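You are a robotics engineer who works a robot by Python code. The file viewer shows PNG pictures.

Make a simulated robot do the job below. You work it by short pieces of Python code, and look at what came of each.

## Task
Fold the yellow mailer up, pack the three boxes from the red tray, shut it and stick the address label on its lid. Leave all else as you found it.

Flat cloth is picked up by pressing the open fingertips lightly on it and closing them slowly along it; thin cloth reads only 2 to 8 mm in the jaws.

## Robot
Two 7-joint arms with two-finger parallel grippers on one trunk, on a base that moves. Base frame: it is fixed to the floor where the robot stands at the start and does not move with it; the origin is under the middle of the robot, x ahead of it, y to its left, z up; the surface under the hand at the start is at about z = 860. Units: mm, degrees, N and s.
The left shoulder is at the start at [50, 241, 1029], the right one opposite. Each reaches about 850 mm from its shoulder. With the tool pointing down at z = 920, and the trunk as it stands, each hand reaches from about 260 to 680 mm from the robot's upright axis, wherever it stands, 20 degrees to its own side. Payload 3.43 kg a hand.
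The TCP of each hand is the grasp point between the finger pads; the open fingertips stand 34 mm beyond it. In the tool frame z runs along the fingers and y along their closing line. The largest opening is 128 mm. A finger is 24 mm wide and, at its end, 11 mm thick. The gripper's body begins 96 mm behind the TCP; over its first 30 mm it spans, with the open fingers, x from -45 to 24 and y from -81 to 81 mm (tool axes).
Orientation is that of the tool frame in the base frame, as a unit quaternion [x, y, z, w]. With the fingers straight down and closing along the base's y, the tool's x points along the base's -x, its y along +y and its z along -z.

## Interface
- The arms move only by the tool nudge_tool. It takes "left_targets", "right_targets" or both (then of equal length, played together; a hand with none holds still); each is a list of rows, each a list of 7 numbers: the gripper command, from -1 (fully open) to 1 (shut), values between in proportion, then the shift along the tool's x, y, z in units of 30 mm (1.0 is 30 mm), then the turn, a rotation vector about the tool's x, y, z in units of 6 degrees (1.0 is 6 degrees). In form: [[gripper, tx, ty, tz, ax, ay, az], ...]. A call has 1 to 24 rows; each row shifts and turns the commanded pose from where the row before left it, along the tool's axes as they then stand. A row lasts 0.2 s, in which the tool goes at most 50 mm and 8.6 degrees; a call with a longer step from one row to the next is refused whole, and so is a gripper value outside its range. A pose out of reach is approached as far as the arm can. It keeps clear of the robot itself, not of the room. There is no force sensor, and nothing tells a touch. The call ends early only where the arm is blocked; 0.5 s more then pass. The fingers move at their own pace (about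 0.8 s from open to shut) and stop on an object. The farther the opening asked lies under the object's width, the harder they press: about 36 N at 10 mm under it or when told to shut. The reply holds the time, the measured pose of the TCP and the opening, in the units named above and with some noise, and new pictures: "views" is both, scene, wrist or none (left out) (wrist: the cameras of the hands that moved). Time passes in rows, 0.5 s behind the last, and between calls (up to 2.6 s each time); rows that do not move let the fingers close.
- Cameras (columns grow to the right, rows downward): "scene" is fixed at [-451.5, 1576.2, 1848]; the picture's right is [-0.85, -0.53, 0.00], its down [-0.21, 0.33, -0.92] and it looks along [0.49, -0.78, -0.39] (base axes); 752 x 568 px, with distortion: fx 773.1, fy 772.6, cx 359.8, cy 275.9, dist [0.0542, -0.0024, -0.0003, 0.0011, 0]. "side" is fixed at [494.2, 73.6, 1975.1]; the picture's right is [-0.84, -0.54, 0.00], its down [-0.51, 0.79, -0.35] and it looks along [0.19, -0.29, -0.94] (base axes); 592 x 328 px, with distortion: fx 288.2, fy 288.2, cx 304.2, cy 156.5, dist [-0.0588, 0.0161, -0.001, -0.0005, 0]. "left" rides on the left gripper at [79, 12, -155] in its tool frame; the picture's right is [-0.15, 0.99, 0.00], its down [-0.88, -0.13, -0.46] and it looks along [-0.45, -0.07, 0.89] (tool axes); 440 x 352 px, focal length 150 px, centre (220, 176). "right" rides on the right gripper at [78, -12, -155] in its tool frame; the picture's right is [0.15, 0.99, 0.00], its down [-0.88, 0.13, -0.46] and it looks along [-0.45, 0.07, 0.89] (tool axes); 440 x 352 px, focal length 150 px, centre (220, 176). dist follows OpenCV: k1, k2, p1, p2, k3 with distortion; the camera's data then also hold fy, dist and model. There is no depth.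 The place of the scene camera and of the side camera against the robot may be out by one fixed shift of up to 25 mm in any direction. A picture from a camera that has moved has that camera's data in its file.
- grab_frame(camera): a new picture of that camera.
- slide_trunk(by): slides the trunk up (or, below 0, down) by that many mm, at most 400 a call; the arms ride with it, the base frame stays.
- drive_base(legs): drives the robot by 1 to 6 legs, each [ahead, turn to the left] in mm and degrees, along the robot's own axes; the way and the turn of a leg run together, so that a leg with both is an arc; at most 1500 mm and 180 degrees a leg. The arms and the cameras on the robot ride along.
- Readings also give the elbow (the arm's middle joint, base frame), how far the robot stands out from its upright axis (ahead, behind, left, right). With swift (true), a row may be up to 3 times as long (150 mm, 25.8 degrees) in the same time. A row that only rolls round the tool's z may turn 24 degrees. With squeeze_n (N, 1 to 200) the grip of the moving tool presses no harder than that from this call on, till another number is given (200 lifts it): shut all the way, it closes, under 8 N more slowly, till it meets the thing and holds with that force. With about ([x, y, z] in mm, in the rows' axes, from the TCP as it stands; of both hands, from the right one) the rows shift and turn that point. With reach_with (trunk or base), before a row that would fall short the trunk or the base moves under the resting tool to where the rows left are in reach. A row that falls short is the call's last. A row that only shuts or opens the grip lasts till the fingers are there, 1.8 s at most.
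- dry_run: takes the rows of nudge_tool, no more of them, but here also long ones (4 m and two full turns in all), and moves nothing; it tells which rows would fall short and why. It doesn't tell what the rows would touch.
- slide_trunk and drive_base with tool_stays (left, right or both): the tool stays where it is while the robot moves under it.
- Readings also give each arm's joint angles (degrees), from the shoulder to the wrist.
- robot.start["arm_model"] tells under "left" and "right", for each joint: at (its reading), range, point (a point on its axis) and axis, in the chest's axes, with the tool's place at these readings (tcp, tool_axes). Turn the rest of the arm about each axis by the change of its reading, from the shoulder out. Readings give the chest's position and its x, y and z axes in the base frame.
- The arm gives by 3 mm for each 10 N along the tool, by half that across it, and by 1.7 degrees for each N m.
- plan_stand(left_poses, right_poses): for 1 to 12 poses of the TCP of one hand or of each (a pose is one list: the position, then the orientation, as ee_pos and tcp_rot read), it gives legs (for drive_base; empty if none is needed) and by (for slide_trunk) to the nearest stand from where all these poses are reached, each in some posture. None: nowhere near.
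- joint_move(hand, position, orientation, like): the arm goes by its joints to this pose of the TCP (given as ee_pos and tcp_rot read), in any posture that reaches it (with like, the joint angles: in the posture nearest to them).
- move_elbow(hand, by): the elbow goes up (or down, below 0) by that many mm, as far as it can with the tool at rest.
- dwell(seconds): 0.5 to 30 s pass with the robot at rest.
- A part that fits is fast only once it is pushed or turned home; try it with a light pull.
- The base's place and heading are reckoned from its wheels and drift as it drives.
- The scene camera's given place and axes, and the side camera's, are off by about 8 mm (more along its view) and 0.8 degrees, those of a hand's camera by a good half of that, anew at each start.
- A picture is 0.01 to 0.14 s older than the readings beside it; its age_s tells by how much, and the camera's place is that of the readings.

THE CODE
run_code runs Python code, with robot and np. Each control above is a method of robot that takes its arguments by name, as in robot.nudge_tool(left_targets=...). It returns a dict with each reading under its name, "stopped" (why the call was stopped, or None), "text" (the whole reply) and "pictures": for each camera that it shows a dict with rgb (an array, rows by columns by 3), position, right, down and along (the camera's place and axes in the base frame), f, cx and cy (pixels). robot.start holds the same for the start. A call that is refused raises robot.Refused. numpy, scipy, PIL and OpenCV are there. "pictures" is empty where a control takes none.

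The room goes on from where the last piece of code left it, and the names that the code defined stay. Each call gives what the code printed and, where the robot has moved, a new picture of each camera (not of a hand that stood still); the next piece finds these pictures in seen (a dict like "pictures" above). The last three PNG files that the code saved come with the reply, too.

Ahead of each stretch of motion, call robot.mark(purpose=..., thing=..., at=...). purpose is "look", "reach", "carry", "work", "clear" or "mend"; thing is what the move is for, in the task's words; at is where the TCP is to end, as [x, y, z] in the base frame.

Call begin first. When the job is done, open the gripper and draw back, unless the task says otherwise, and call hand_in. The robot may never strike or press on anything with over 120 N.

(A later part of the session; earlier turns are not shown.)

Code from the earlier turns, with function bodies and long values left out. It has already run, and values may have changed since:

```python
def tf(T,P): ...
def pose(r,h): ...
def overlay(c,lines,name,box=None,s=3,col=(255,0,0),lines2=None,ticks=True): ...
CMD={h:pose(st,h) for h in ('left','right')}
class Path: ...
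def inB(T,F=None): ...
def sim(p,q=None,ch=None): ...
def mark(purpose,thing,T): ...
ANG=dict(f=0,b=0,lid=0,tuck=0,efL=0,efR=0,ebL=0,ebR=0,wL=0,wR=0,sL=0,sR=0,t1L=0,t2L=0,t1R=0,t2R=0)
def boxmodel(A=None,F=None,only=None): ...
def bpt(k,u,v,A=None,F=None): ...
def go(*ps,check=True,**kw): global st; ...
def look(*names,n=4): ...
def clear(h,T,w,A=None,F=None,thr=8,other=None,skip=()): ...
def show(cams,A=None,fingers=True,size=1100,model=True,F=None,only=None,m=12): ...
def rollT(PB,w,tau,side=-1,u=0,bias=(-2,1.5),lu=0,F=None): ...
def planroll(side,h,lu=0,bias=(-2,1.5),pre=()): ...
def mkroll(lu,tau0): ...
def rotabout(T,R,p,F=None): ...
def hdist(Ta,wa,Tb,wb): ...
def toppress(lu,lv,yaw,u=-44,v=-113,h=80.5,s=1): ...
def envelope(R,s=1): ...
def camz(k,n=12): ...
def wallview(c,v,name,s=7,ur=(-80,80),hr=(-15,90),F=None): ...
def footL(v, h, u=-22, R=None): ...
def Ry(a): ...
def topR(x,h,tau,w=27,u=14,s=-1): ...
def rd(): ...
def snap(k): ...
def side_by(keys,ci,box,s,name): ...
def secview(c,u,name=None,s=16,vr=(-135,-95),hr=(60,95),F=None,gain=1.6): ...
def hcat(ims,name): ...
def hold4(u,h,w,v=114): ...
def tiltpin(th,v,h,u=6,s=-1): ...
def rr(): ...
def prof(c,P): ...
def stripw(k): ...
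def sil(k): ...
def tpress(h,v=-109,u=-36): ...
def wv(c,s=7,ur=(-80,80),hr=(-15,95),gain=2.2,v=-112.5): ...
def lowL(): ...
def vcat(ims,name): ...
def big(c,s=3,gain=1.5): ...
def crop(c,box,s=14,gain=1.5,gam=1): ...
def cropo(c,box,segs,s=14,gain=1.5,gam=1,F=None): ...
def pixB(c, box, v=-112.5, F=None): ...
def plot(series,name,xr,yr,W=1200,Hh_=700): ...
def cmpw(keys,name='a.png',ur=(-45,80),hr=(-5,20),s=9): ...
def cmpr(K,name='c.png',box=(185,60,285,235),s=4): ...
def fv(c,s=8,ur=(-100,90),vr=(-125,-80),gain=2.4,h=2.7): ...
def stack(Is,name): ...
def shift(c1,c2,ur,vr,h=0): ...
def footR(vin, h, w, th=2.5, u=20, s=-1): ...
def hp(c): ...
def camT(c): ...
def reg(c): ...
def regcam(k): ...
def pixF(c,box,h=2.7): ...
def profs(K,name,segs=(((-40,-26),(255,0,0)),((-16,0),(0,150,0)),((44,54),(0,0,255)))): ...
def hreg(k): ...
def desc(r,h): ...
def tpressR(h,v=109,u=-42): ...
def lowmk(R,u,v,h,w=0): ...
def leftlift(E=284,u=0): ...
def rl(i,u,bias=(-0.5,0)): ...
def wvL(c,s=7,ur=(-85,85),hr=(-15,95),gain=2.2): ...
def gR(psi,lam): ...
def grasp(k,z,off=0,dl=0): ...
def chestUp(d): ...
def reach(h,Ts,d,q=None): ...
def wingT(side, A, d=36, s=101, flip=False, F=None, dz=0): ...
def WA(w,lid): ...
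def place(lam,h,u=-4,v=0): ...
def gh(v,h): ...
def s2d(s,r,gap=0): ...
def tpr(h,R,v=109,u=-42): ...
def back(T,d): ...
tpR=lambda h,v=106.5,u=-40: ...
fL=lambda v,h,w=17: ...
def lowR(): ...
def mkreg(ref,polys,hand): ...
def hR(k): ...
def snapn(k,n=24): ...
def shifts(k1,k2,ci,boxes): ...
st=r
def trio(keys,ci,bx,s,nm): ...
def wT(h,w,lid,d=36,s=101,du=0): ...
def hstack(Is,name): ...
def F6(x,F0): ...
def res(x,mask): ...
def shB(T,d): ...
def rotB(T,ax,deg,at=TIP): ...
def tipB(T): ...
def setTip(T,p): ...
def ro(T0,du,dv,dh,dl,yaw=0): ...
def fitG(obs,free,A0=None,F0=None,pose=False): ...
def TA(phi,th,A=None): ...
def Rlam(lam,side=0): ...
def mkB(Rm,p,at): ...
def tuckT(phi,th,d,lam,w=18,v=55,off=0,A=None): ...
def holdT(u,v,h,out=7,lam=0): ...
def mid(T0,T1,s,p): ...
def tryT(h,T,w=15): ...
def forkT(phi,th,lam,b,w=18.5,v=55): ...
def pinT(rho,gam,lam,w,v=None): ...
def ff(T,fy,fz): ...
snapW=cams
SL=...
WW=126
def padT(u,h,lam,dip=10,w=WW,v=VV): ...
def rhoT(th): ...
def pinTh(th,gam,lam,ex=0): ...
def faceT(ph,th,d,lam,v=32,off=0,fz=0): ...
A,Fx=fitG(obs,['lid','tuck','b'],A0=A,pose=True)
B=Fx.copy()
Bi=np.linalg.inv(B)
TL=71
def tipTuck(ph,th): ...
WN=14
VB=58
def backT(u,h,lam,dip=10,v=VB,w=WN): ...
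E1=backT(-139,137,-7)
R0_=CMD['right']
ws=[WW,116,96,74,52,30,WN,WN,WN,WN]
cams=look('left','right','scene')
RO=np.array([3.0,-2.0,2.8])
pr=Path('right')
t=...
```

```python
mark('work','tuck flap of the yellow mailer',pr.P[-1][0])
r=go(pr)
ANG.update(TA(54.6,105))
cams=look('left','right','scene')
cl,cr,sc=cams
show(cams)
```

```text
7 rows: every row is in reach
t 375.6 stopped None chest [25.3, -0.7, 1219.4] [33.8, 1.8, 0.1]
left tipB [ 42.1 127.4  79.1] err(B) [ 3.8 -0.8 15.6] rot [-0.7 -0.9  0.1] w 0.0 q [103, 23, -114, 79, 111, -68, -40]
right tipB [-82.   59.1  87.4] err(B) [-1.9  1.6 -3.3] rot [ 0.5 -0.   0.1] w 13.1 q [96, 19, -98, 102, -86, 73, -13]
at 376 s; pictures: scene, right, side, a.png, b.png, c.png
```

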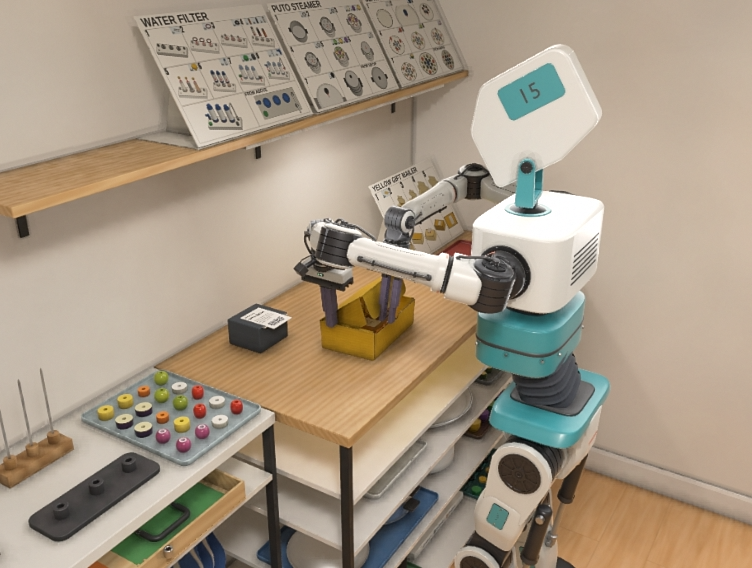

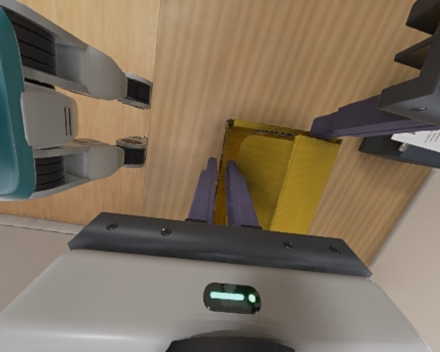

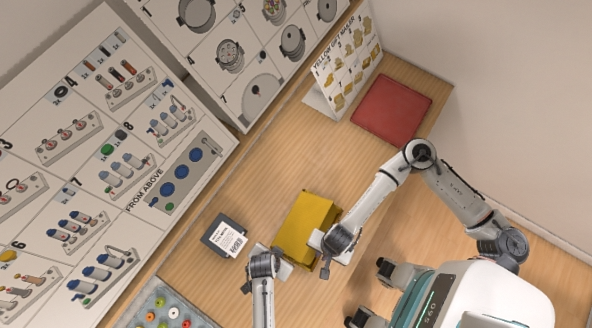

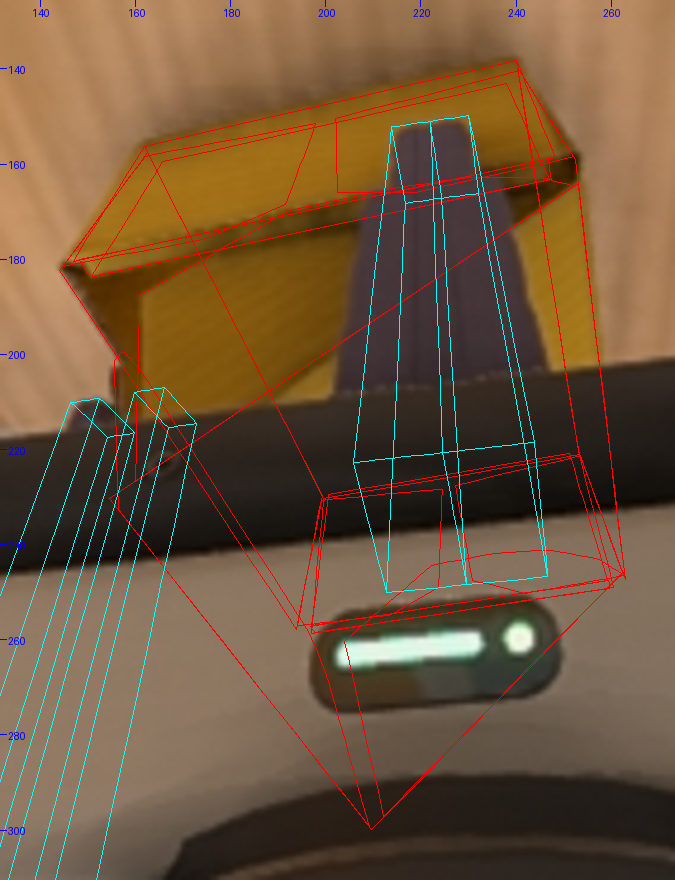

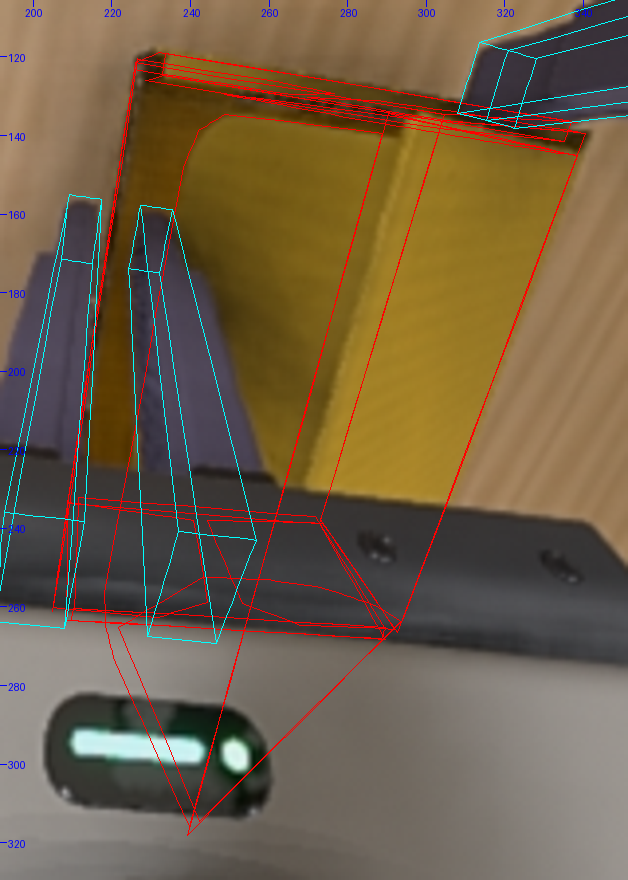

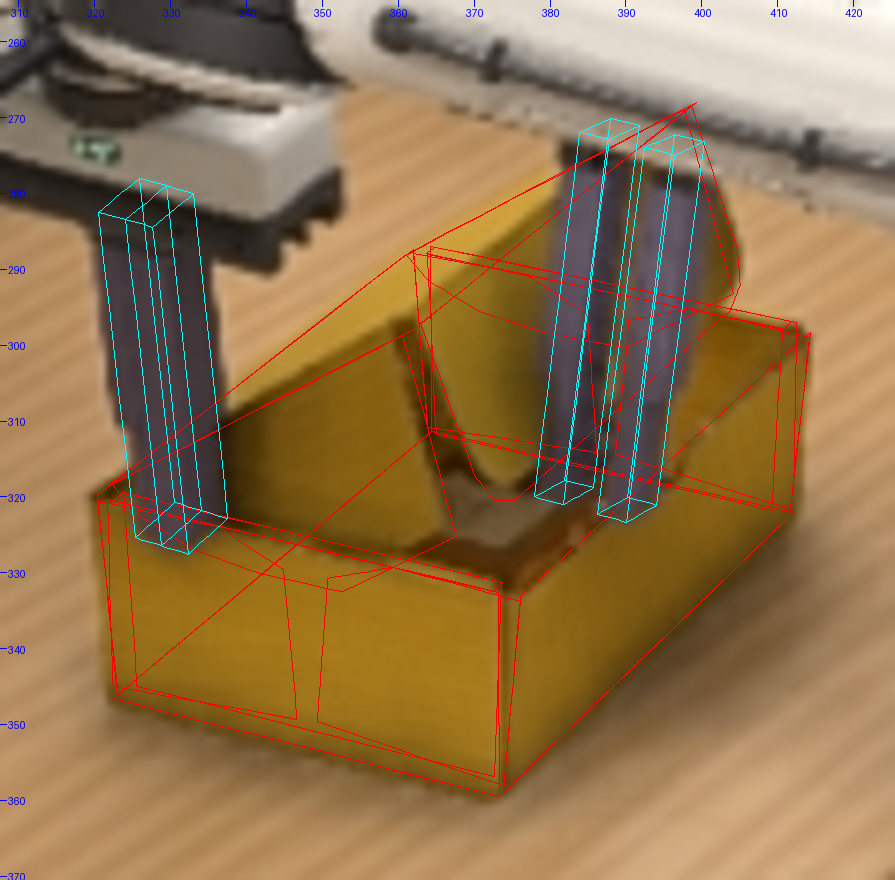

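```python
ANG.update(TA(52.7,104))
print(np.round(tipB(CMD['right']),1),np.round(tipB(CMD['left']),1))
Rr=CMD['right']
S1=shB(rotB(Rr,(0,1,0),-1.5),(-0.8,0,-11));S2=shB(rotB(Rr,(0,1,0),-3),(-0.3,0,-23))
print(np.round(inB(S2),2))
pr=Path('right').to(S1,WN,n=1).to(S2,WN,n=1).wait(6)
pl=Path('left').wait(2)
Ls=[holdT(38.5,128.3,84,7),holdT(37,129,108,9,-2),holdT(34,120,126,12,-5),holdT(31,102,129,14,-7),holdT(30,87,124,15,-8)]
for T in Ls: pl.to(T,0,n=1)
pr=Path('right').to(S1,WN,n=1).to(S2,WN,n=1).wait(len(pl.P)-2)
for T in Ls+[holdT(30,87,100,15,-8),holdT(30,87,78,15,-8)]:
    print(np.round(tipB(T)),clear('left',T,0,TA(59,102),thr=7),round(hdist(T,0,S2,WN)),reach('left',[T],0)[0])
```

```text
[-79.8  57.6  90.7] [ 37.9 128.7  63.5]
[[ -0.02   0.99   0.1  -83.62]
 [  0.98  -0.     0.17  51.66]
 [  0.17   0.1   -0.98 100.98]
 [  0.     0.     0.     1.  ]]
[ 38. 128.  84.] ['tip-sL 6', 'tip-t1L 6'] 54 [(38, 0, [97, 25, -102, 79, 101, -77, -33])]
[ 37. 129. 108.] [] 65 [(36, 0, [98, 26, -100, 78, 105, -79, -35])]
[ 34. 120. 126.] [] 70 [(34, 0, [98, 25, -98, 74, 110, -81, -38])]
[ 31. 102. 129.] [] 63 [(33, 0, [97, 23, -97, 71, 112, -82, -39])]
[ 30.  87. 124.] ['tip-lid 6'] 52 [(33, 0, [96, 21, -96, 69, 112, -82, -40])]
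[ 30.  87. 100.] ['tip-lid 0', 'tip-wL 5'] 47 [(35, 0, [93, 21, -96, 69, 110, -80, -40])]
[30. 87. 78.] ['tip-lid 0', 'tip-wL 1', 'shaft-lid 0', 'shaft-wL 0'] 43 [(37, 0, [91, 21, -97, 69, 109, -78, -41])]
at 376 s; pictures: none, as the robot has not moved
```

```python
pl=Path('left').wait(2)
Ls=[holdT(38.5,128.3,86,7),holdT(38,129,114,9,-2),holdT(36,121,133,12,-5),holdT(33,103,136,14,-7),holdT(31,87,131,15,-8)]
for T in Ls: pl.to(T,0,n=1)
pr=Path('right').to(S1,WN,n=1).to(S2,WN,n=1).wait(len(pl.P)-2)
mark('work','tuck flap and lid of the yellow mailer',S2)
r=go(pl,pr)
ANG.update(TA(61,101))
cams=look('left','right','scene')
cl,cr,sc=cams
show(cams)
```

```text
7 rows: every row is in reach
t 378.2 stopped None chest [29.0, -1.2, 1219.9] [33.8, 1.8, 0.1]
left tipB [ 32.5  86.7 132. ] err(B) [ 1.5 -0.4  1. ] rot [0.1 0.3 0.1] w 0.0 q [103, 19, -107, 69, 122, -77, -43]
right tipB [-81.2  58.4  65.5] err(B) [-1.   1.  -2.2] rot [ 0.1 -0.2  0.1] w 13.4 q [95, 20, -101, 105, -92, 69, -9]
at 378 s; pictures: scene, right, left, side, a.png, b.png, c.png
```

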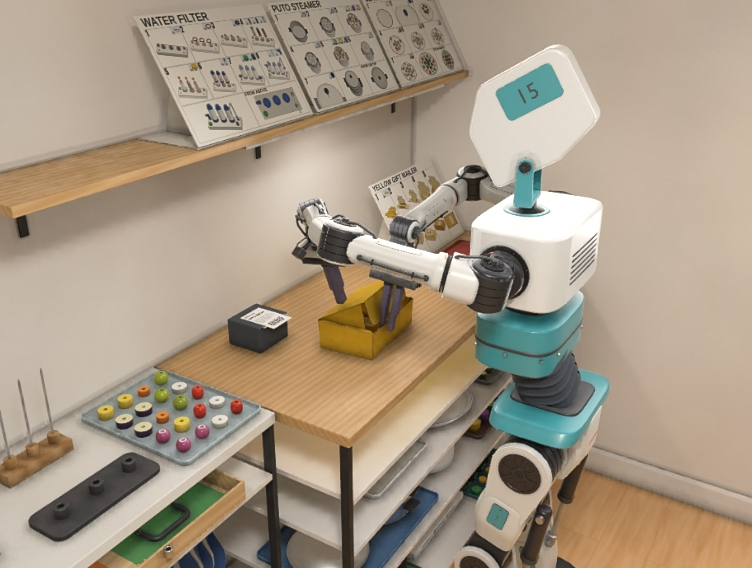

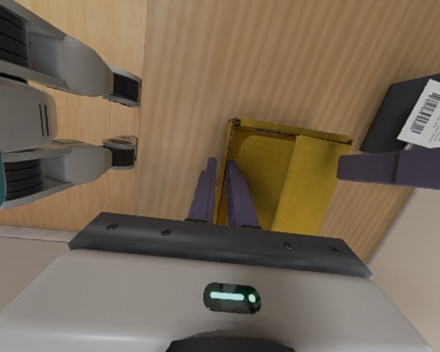

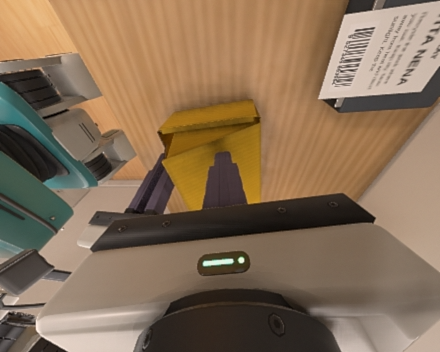

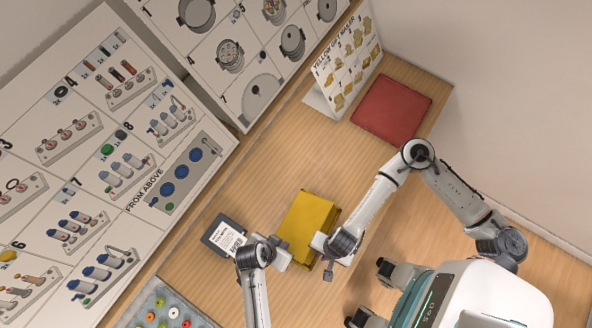

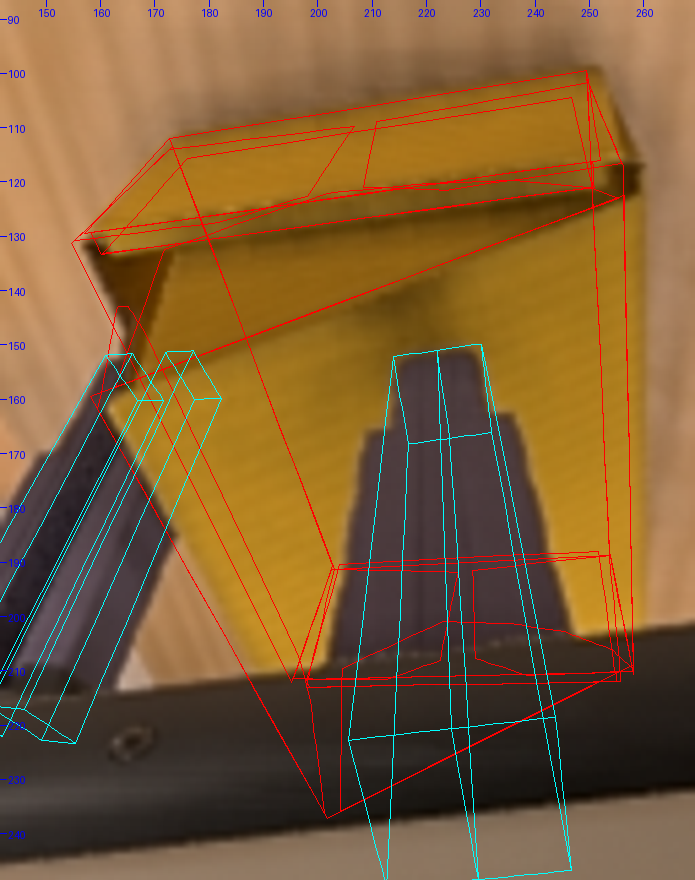

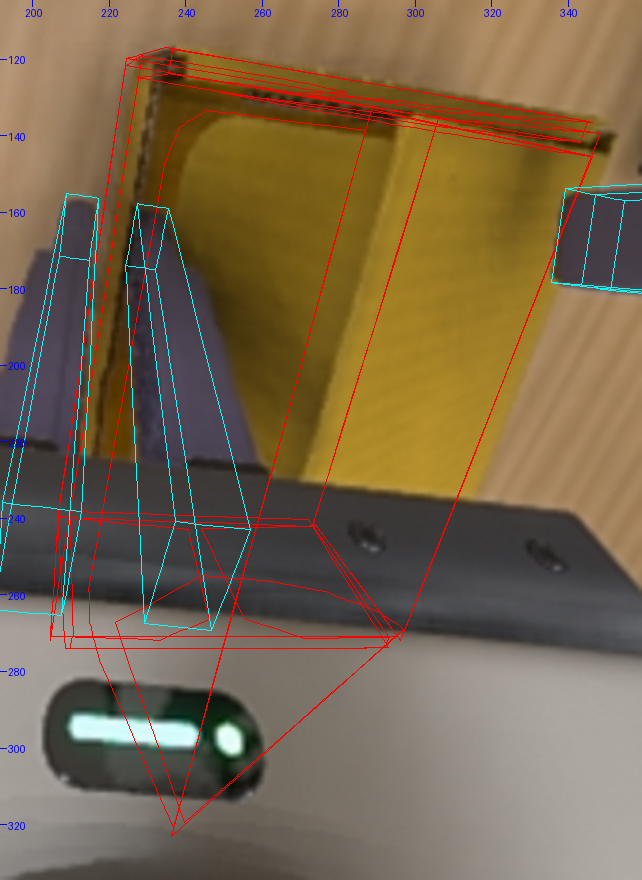

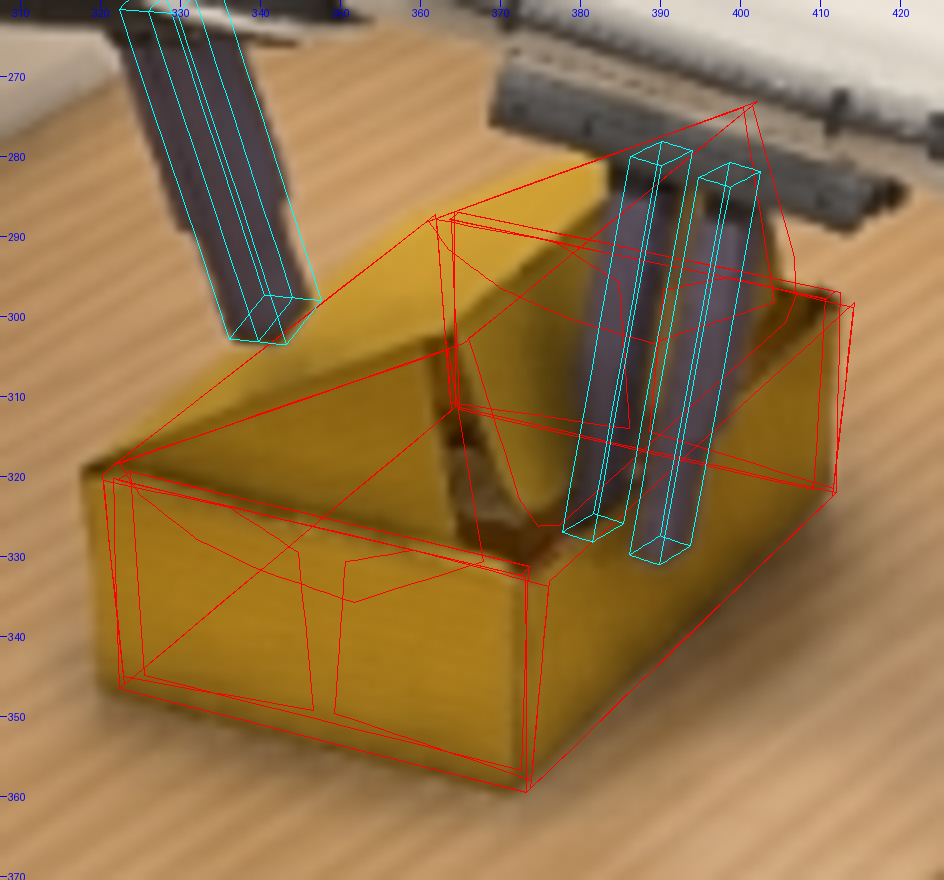

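```python
pl=Path('left');pr=Path('right').wait(3)
for u,h in [(30,119),(26,108),(22,98),(20,91),(19,84),(18,78),(18,74)]: pl.to(holdT(u,87,h,15,-8),0,n=1)
for du,dh in [(0.3,7),(-2,18),(-12,32),(-28,44)]: pr.to(shB(S2,(du,0,dh)),WN,n=1)
print([round(hdist(a[0],0,b[0],WN)) for a,b in zip(pl.P,pr.P)])
mark('work','lid of the yellow mailer',pl.P[-1][0])
r=go(pl,pr)
Bo=B.copy();B=F6(np.array([3.,0,0,0,0,0]),B);Bi=np.linalg.inv(B)
ANG.update(TA(90,86))
cams=look('left','right','scene')
cl,cr,sc=cams
show(cams)
```

```text
[51, 48, 45, 40, 39, 46, 56]
7 rows: every row is in reach
t 380.6 stopped None chest [27.5, -0.5, 1219.4] [33.8, 1.8, 0.1]
left tipB [22.6 86.6 81.6] err(B) [ 4.3 -0.4  7.6] rot [-0.6 -0.1  0.2] w 0.0 q [99, 21, -109, 73, 118, -70, -41]
right tipB [-110.4   59.6  109.6] err(B) [-2.2  2.2 -2.1] rot [ 0.1 -0.2  0.1] w 13.4 q [99, 21, -97, 111, -88, 73, -5]
at 381 s; pictures: scene, right, left, side, a.png, b.png, c.png
```

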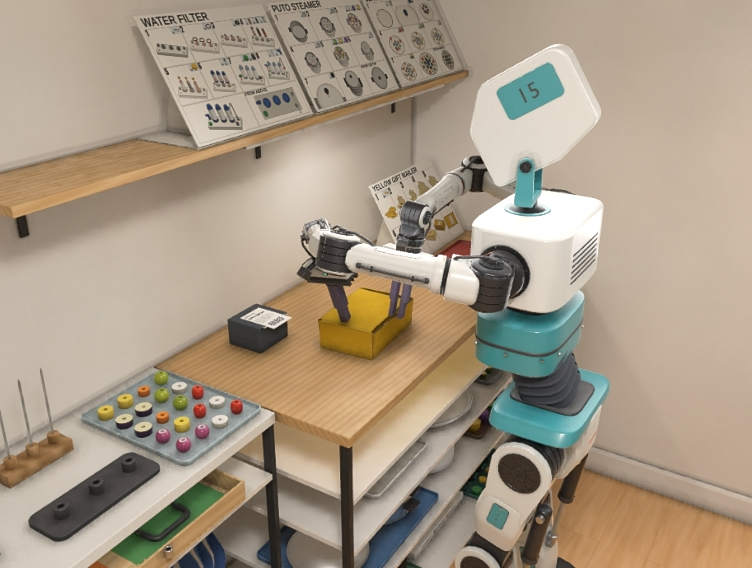

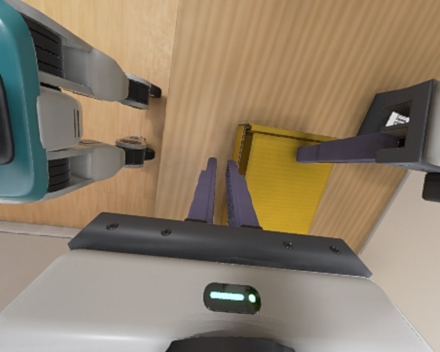

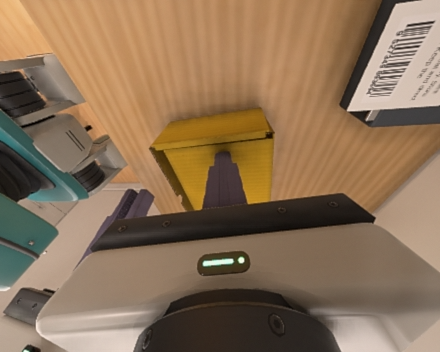

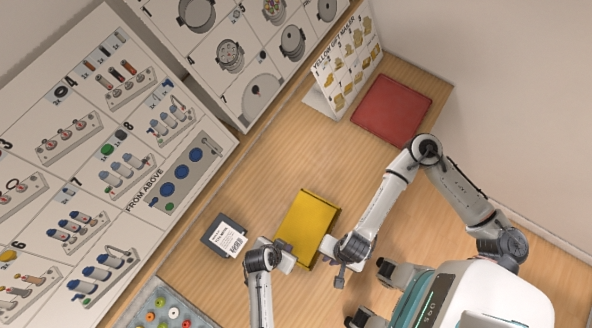

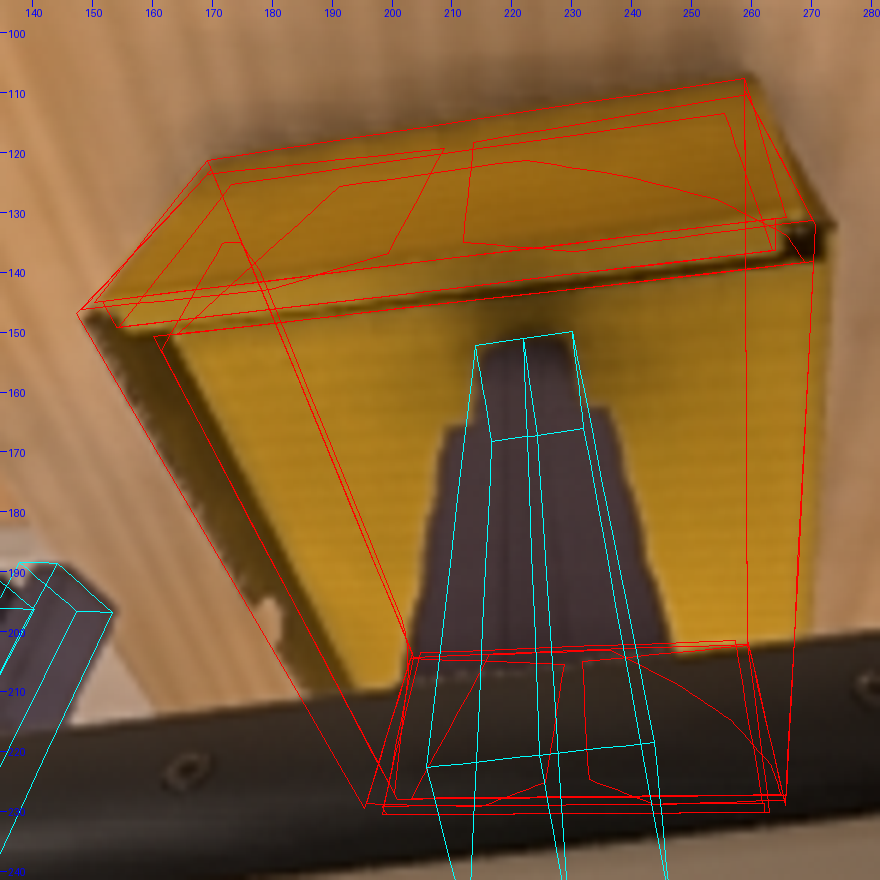

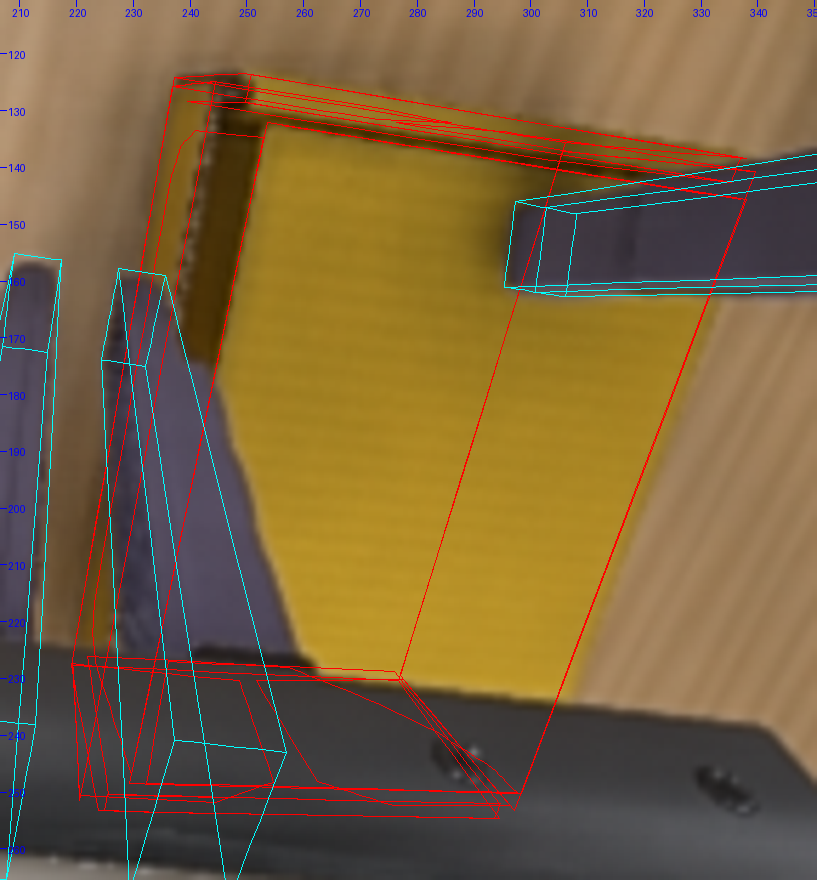

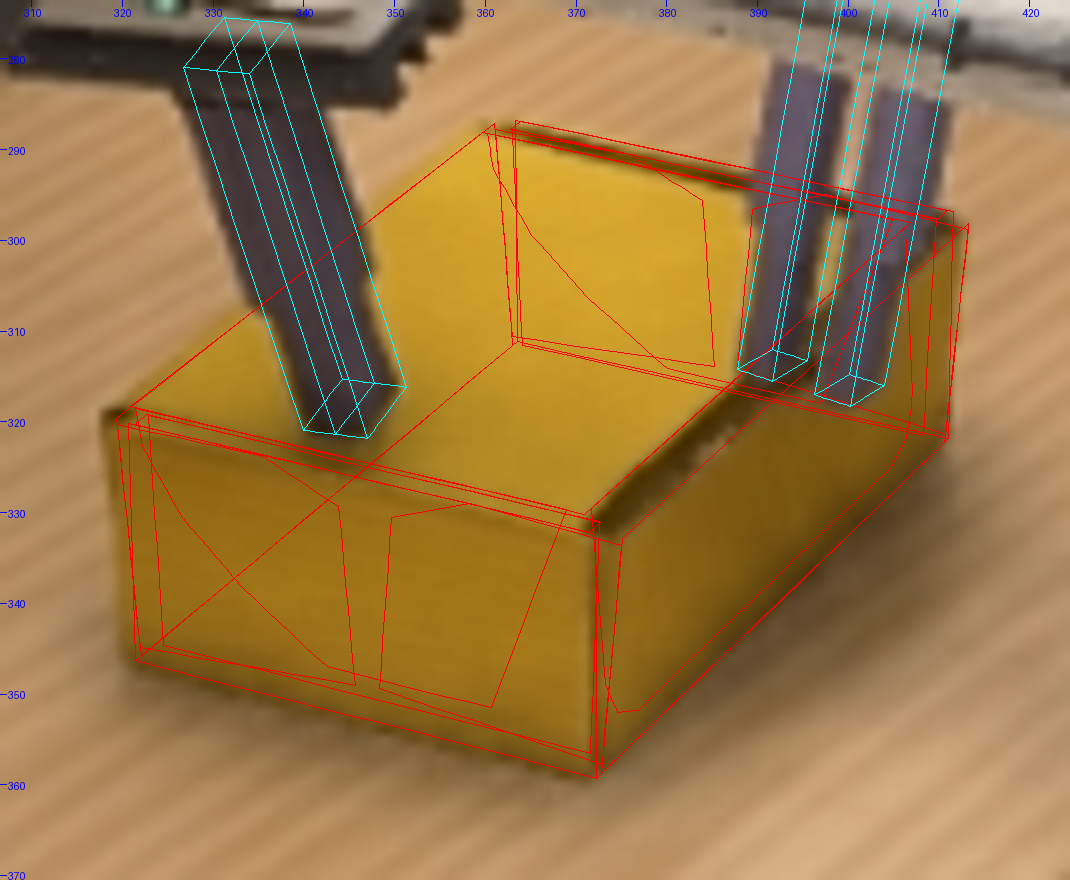

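```python
snapZ=cams
obs=[(cr,'lid',(302,109),(253.8,132.3)),(cl,'lid',(302,109),(163.5,151)),(cl,'lid',(153.3,109),(273,137.5)),
     (cl,'f',(-153,117),(149.3,147.3)),(cl,'f',(-76,117),(169.5,122)),(cl,'floor',(76,120),(260.5,107)),(cr,'f',(-153,117),(244.5,125.5)),(cr,'f',(-76,117),(237.5,125.5)),(cl,'b',(153,117),(274,132))]
A,Fx=fitG(obs,['lid','b','f'],pose=True)
print(np.round(Fx[:3,3],1),np.degrees(np.arctan2(Fx[1,0],Fx[0,0])))
B=Fx.copy();Bi=np.linalg.inv(B);ANG.update(A)
print(np.round(tipB(CMD['left']),1),np.round(tipB(CMD['right']),1))
hstack([crop(cl,(335,0,440,140),s=7,gain=1.0),crop(snapW[0],(300,30,440,160),s=7,gain=1.0)],'z1.png')
overlay(sc,[],'z2.png',(220,295,300,360),12)
```

```text
{'lid': 96.4, 'b': 84.3, 'f': 85.1, 'du': 1.8, 'dv': -0.2, 'dyaw': 0.3} [ 1.1  0.4 -0.6 -1.1  0.1  0.2 -0.8 -0.1  1.2  1.1 -0.7  0.4  0.8 -0.1 -0.   0.7 -0.6 -0.5]
[536.5 -37.9 859.7] 4.991936349906756
[13.6 87.2 74. ] [-112.7   58.3  111.7]
at 381 s; pictures: z1.png, z2.png
```

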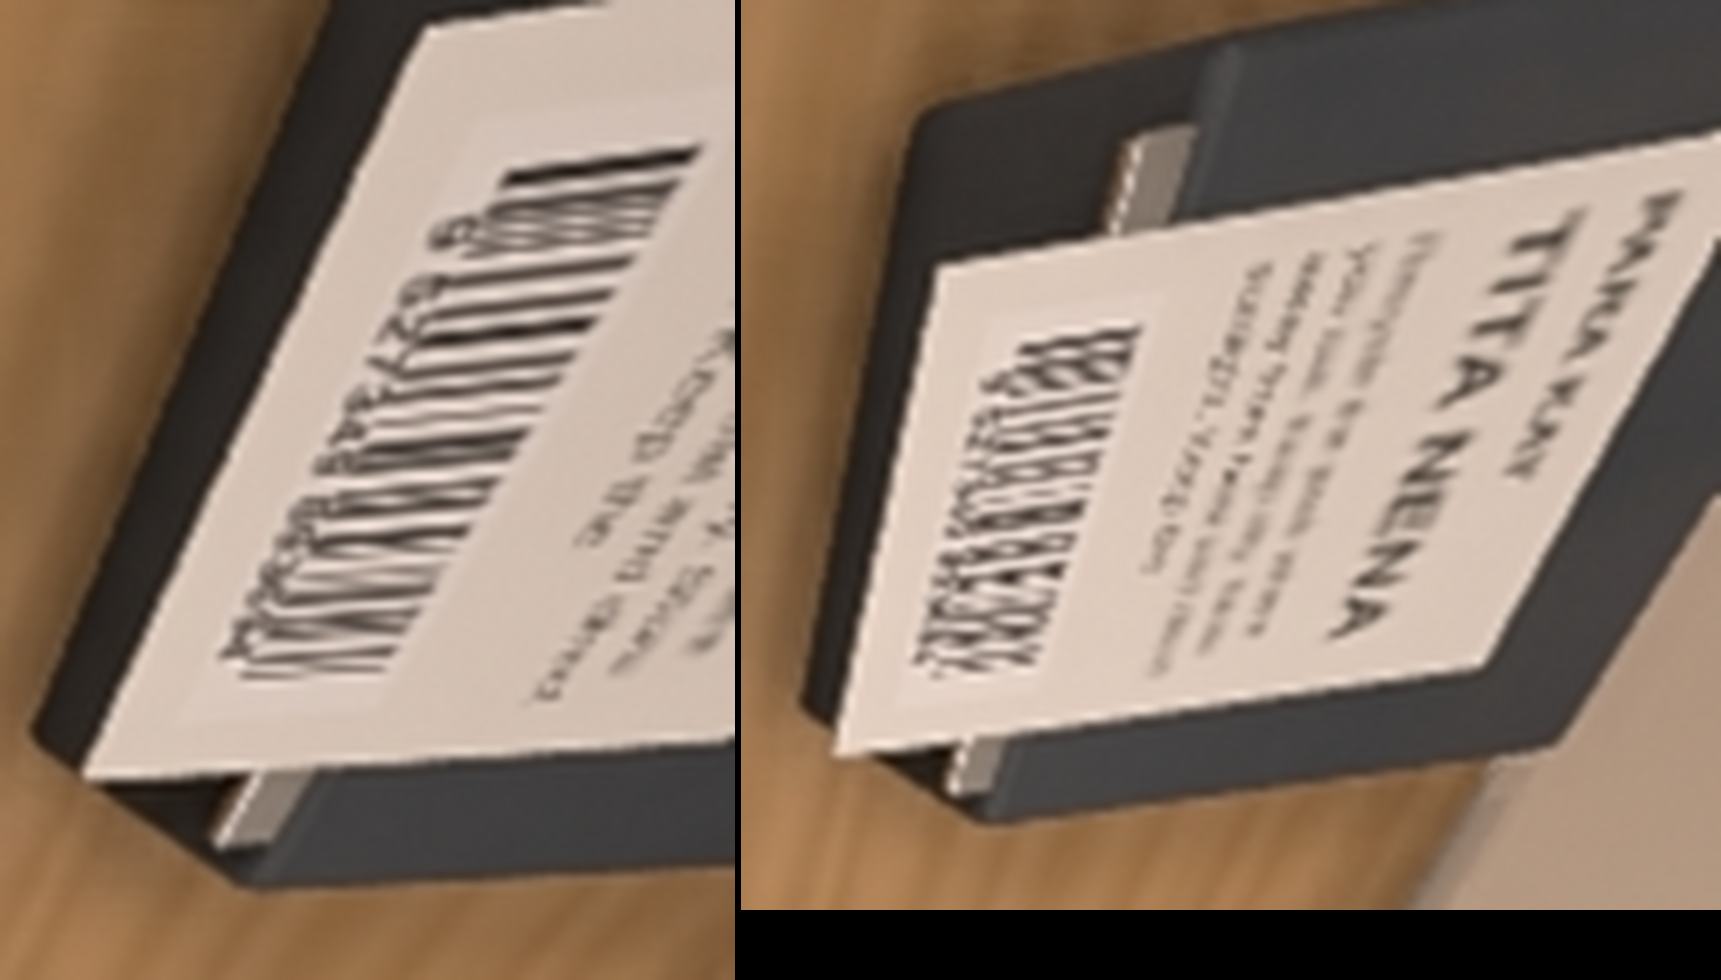

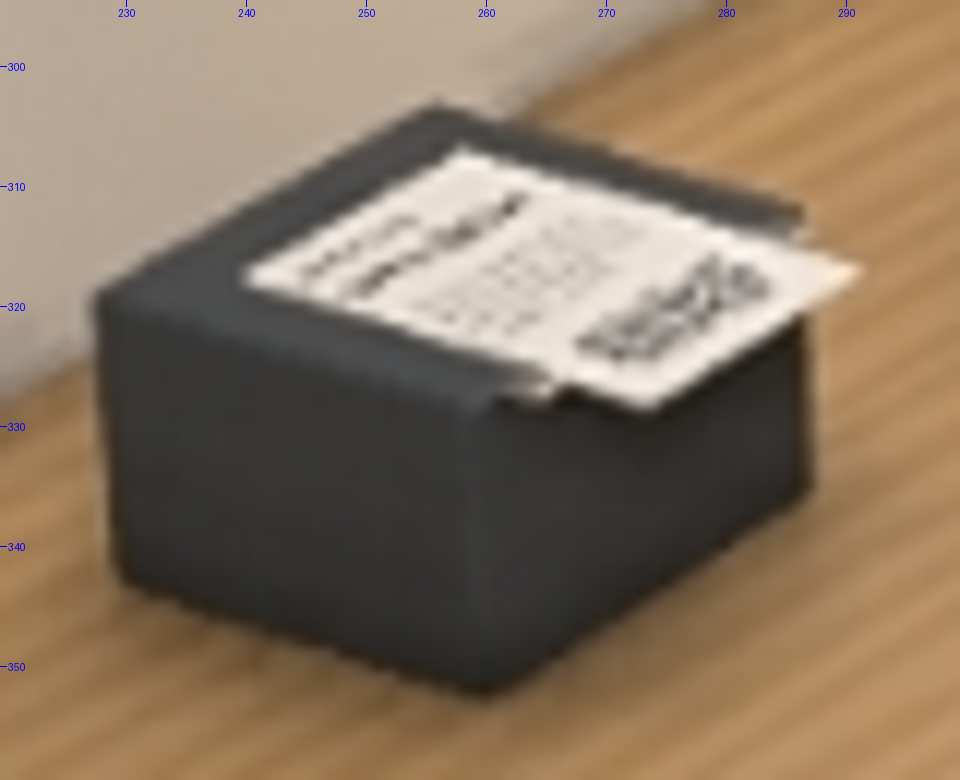

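```python
RO=np.array([2.2,-2.0,2.3])
pl=Path('left');pr=Path('right')
for u,v,h,lam in [(16,87,88,-8),(45,82,98,-6),(78,76,98,-4),(100,71,88,-3),(102,70,67,-2),(94,70,66,-2),(88.5,70,66,-2),(85.5,70,66,-2)]: pl.to(holdT(u,v,h,15,lam),0,n=1)
for u,h,lam in [(-96,104,5),(-96,92,5),(-95,81,4),(-93,73,4),(-90,70,4),(-83.5,70,4),(-79,70,3),(-76,70,3)]: pr.to(backT(u,h,lam,dip=4,v=66),WN,n=1)
print([round(hdist(a[0],0,b[0],WN)) for a,b in zip(pl.P,pr.P)],len(pl.P),len(pr.P))
print([clear('left',T,0,thr=5) for T,_ in pl.P[:5]],[clear('right',T,WN,thr=5) for T,_ in pr.P[:5]])
sim(pl);sim(pr)
```

```text
[42, 55, 76, 92, 87, 73, 61, 55] 8 8
[[], [], [], [], []] [[], [], [], [], []]
[(41, 0), (40, 0), (37, 0), (33, 0), (33, 0), (35, 0), (36, 0), (36, 0)] [ 90.  13. -97.  56. 106. -75. -46.]
[(35, 0), (35, 0), (36, 0), (36, 0), (37, 0), (39, 0), (41, 0), (41, 0)] [ 93.  19. -98. 103. -90.  72. -11.]
at 381 s; pictures: none, as the robot has not moved
```

```python
mark('work','front and back walls of the yellow mailer',pl.P[-1][0])
r=go(pl,pr)
ANG.update({'b':90,'f':90});ANG.update(TA(90,90))
cams=look('left','right','scene')
cl,cr,sc=cams
show(cams)
```

```text
8 rows: every row is in reach
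t 382.7 stopped None chest [26.4, -1.1, 1219.6] [33.8, 1.8, 0.1]
left tipB [90.6 72.9 65.9] err(B) [4.8 2.6 0. ] rot [-0.6  0.4 -0.1] w 0.0 q [95, 12, -109, 55, 117, -70, -48]
right tipB [-94.9  66.6  64.2] err(B) [-2.9  2.  -3.2] rot [ 0.7 -0.1 -0.2] w 13.1 q [94, 18, -100, 103, -88, 71, -12]
at 383 s; pictures: scene, right, left, side, a.png, b.png, c.png
```

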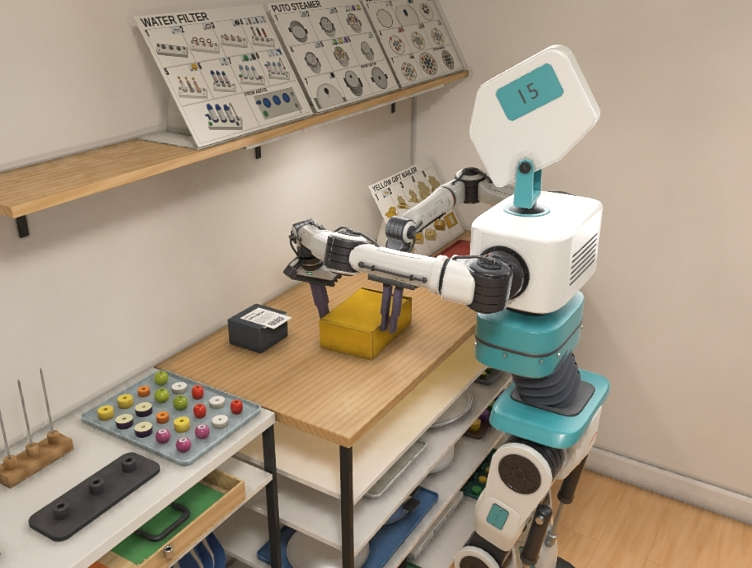

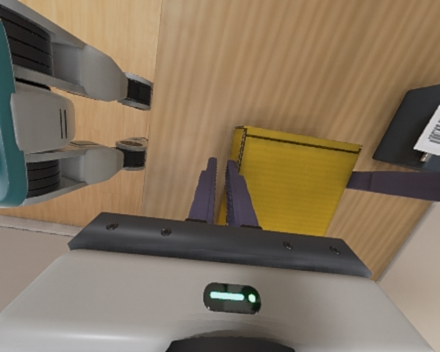

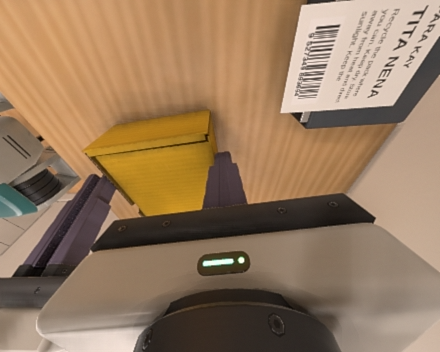

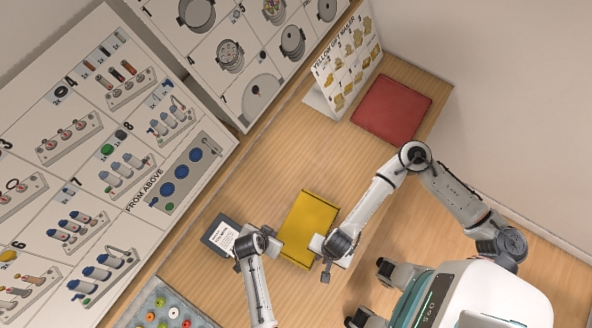

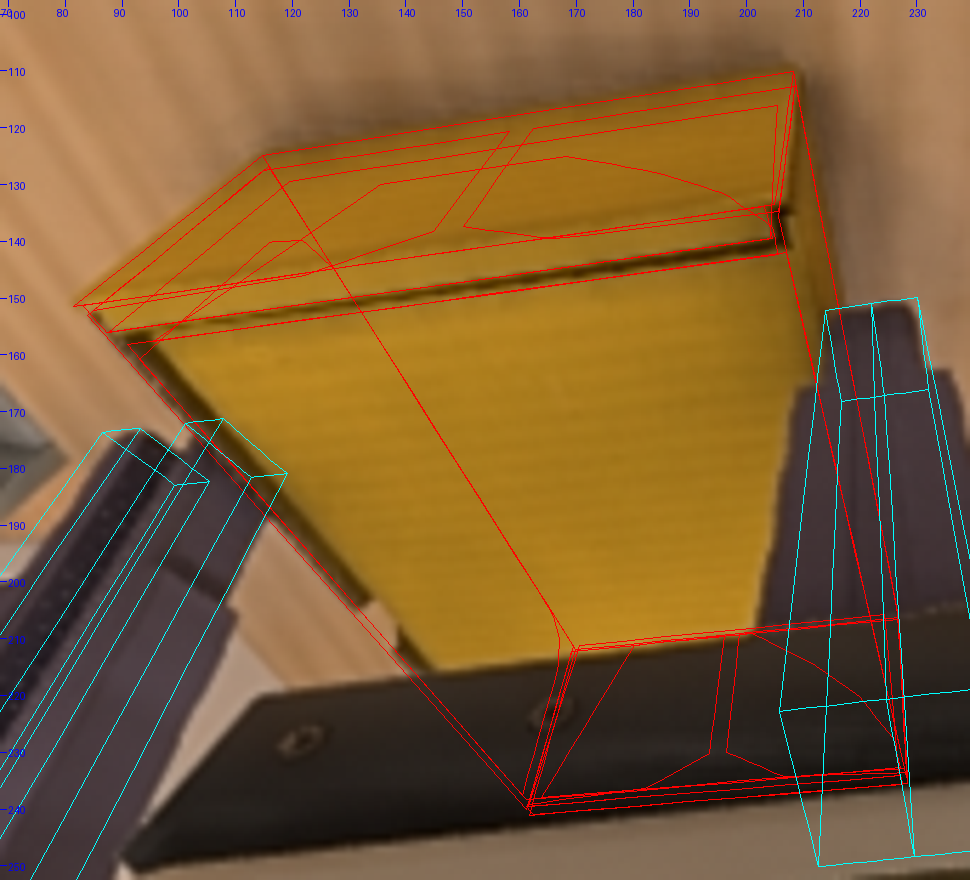

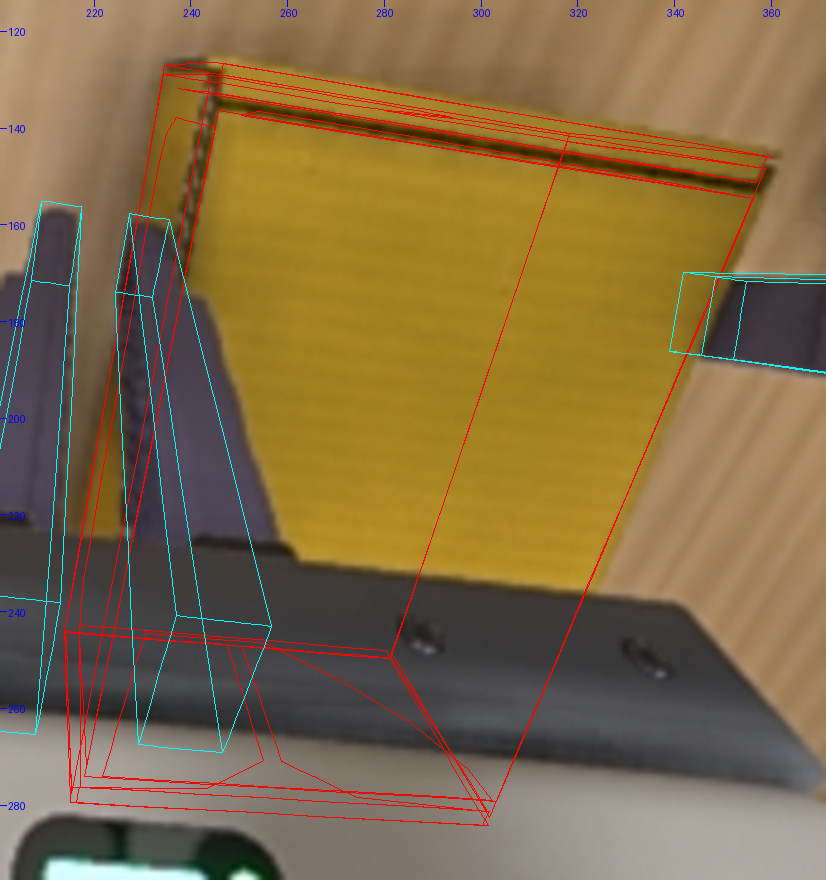

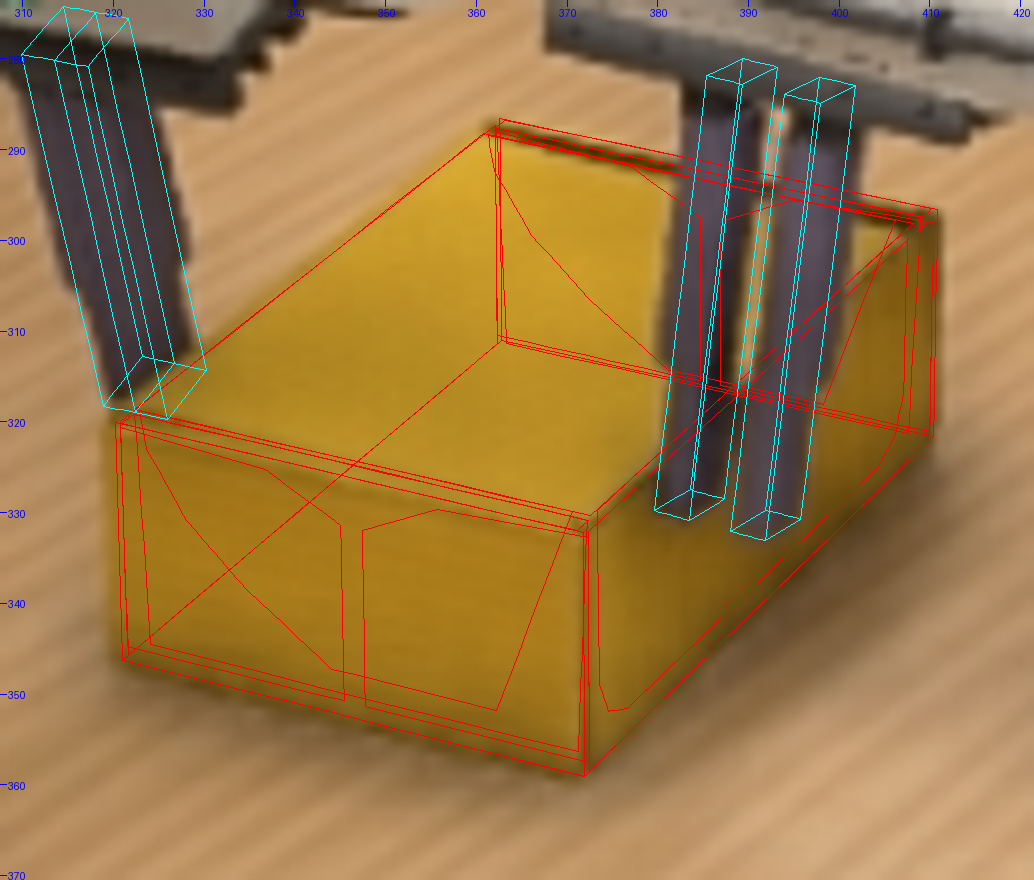

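```python
snapQ=cams
LC=np.array([[799,180,931.5],[799,102,931.5],[684,103,931.5],[684,180,931.5]])
def polyl(P): return [np.array([P[i],P[(i+1)%len(P)]]) for i in range(len(P))]
print(type(boxmodel(ANG)),np.shape(boxmodel(ANG)[0]))
overlay(cl,polyl(LC),'a.png',(270,0,440,135),6)
overlay(snapW[0],polyl(LC),'b.png',(300,35,440,155),7)
overlay(snapZ[0],polyl(LC),'c.png',(330,0,440,135),6)
```

```text
<class 'list'> (5, 3)
at 383 s; pictures: a.png, b.png, c.png
```

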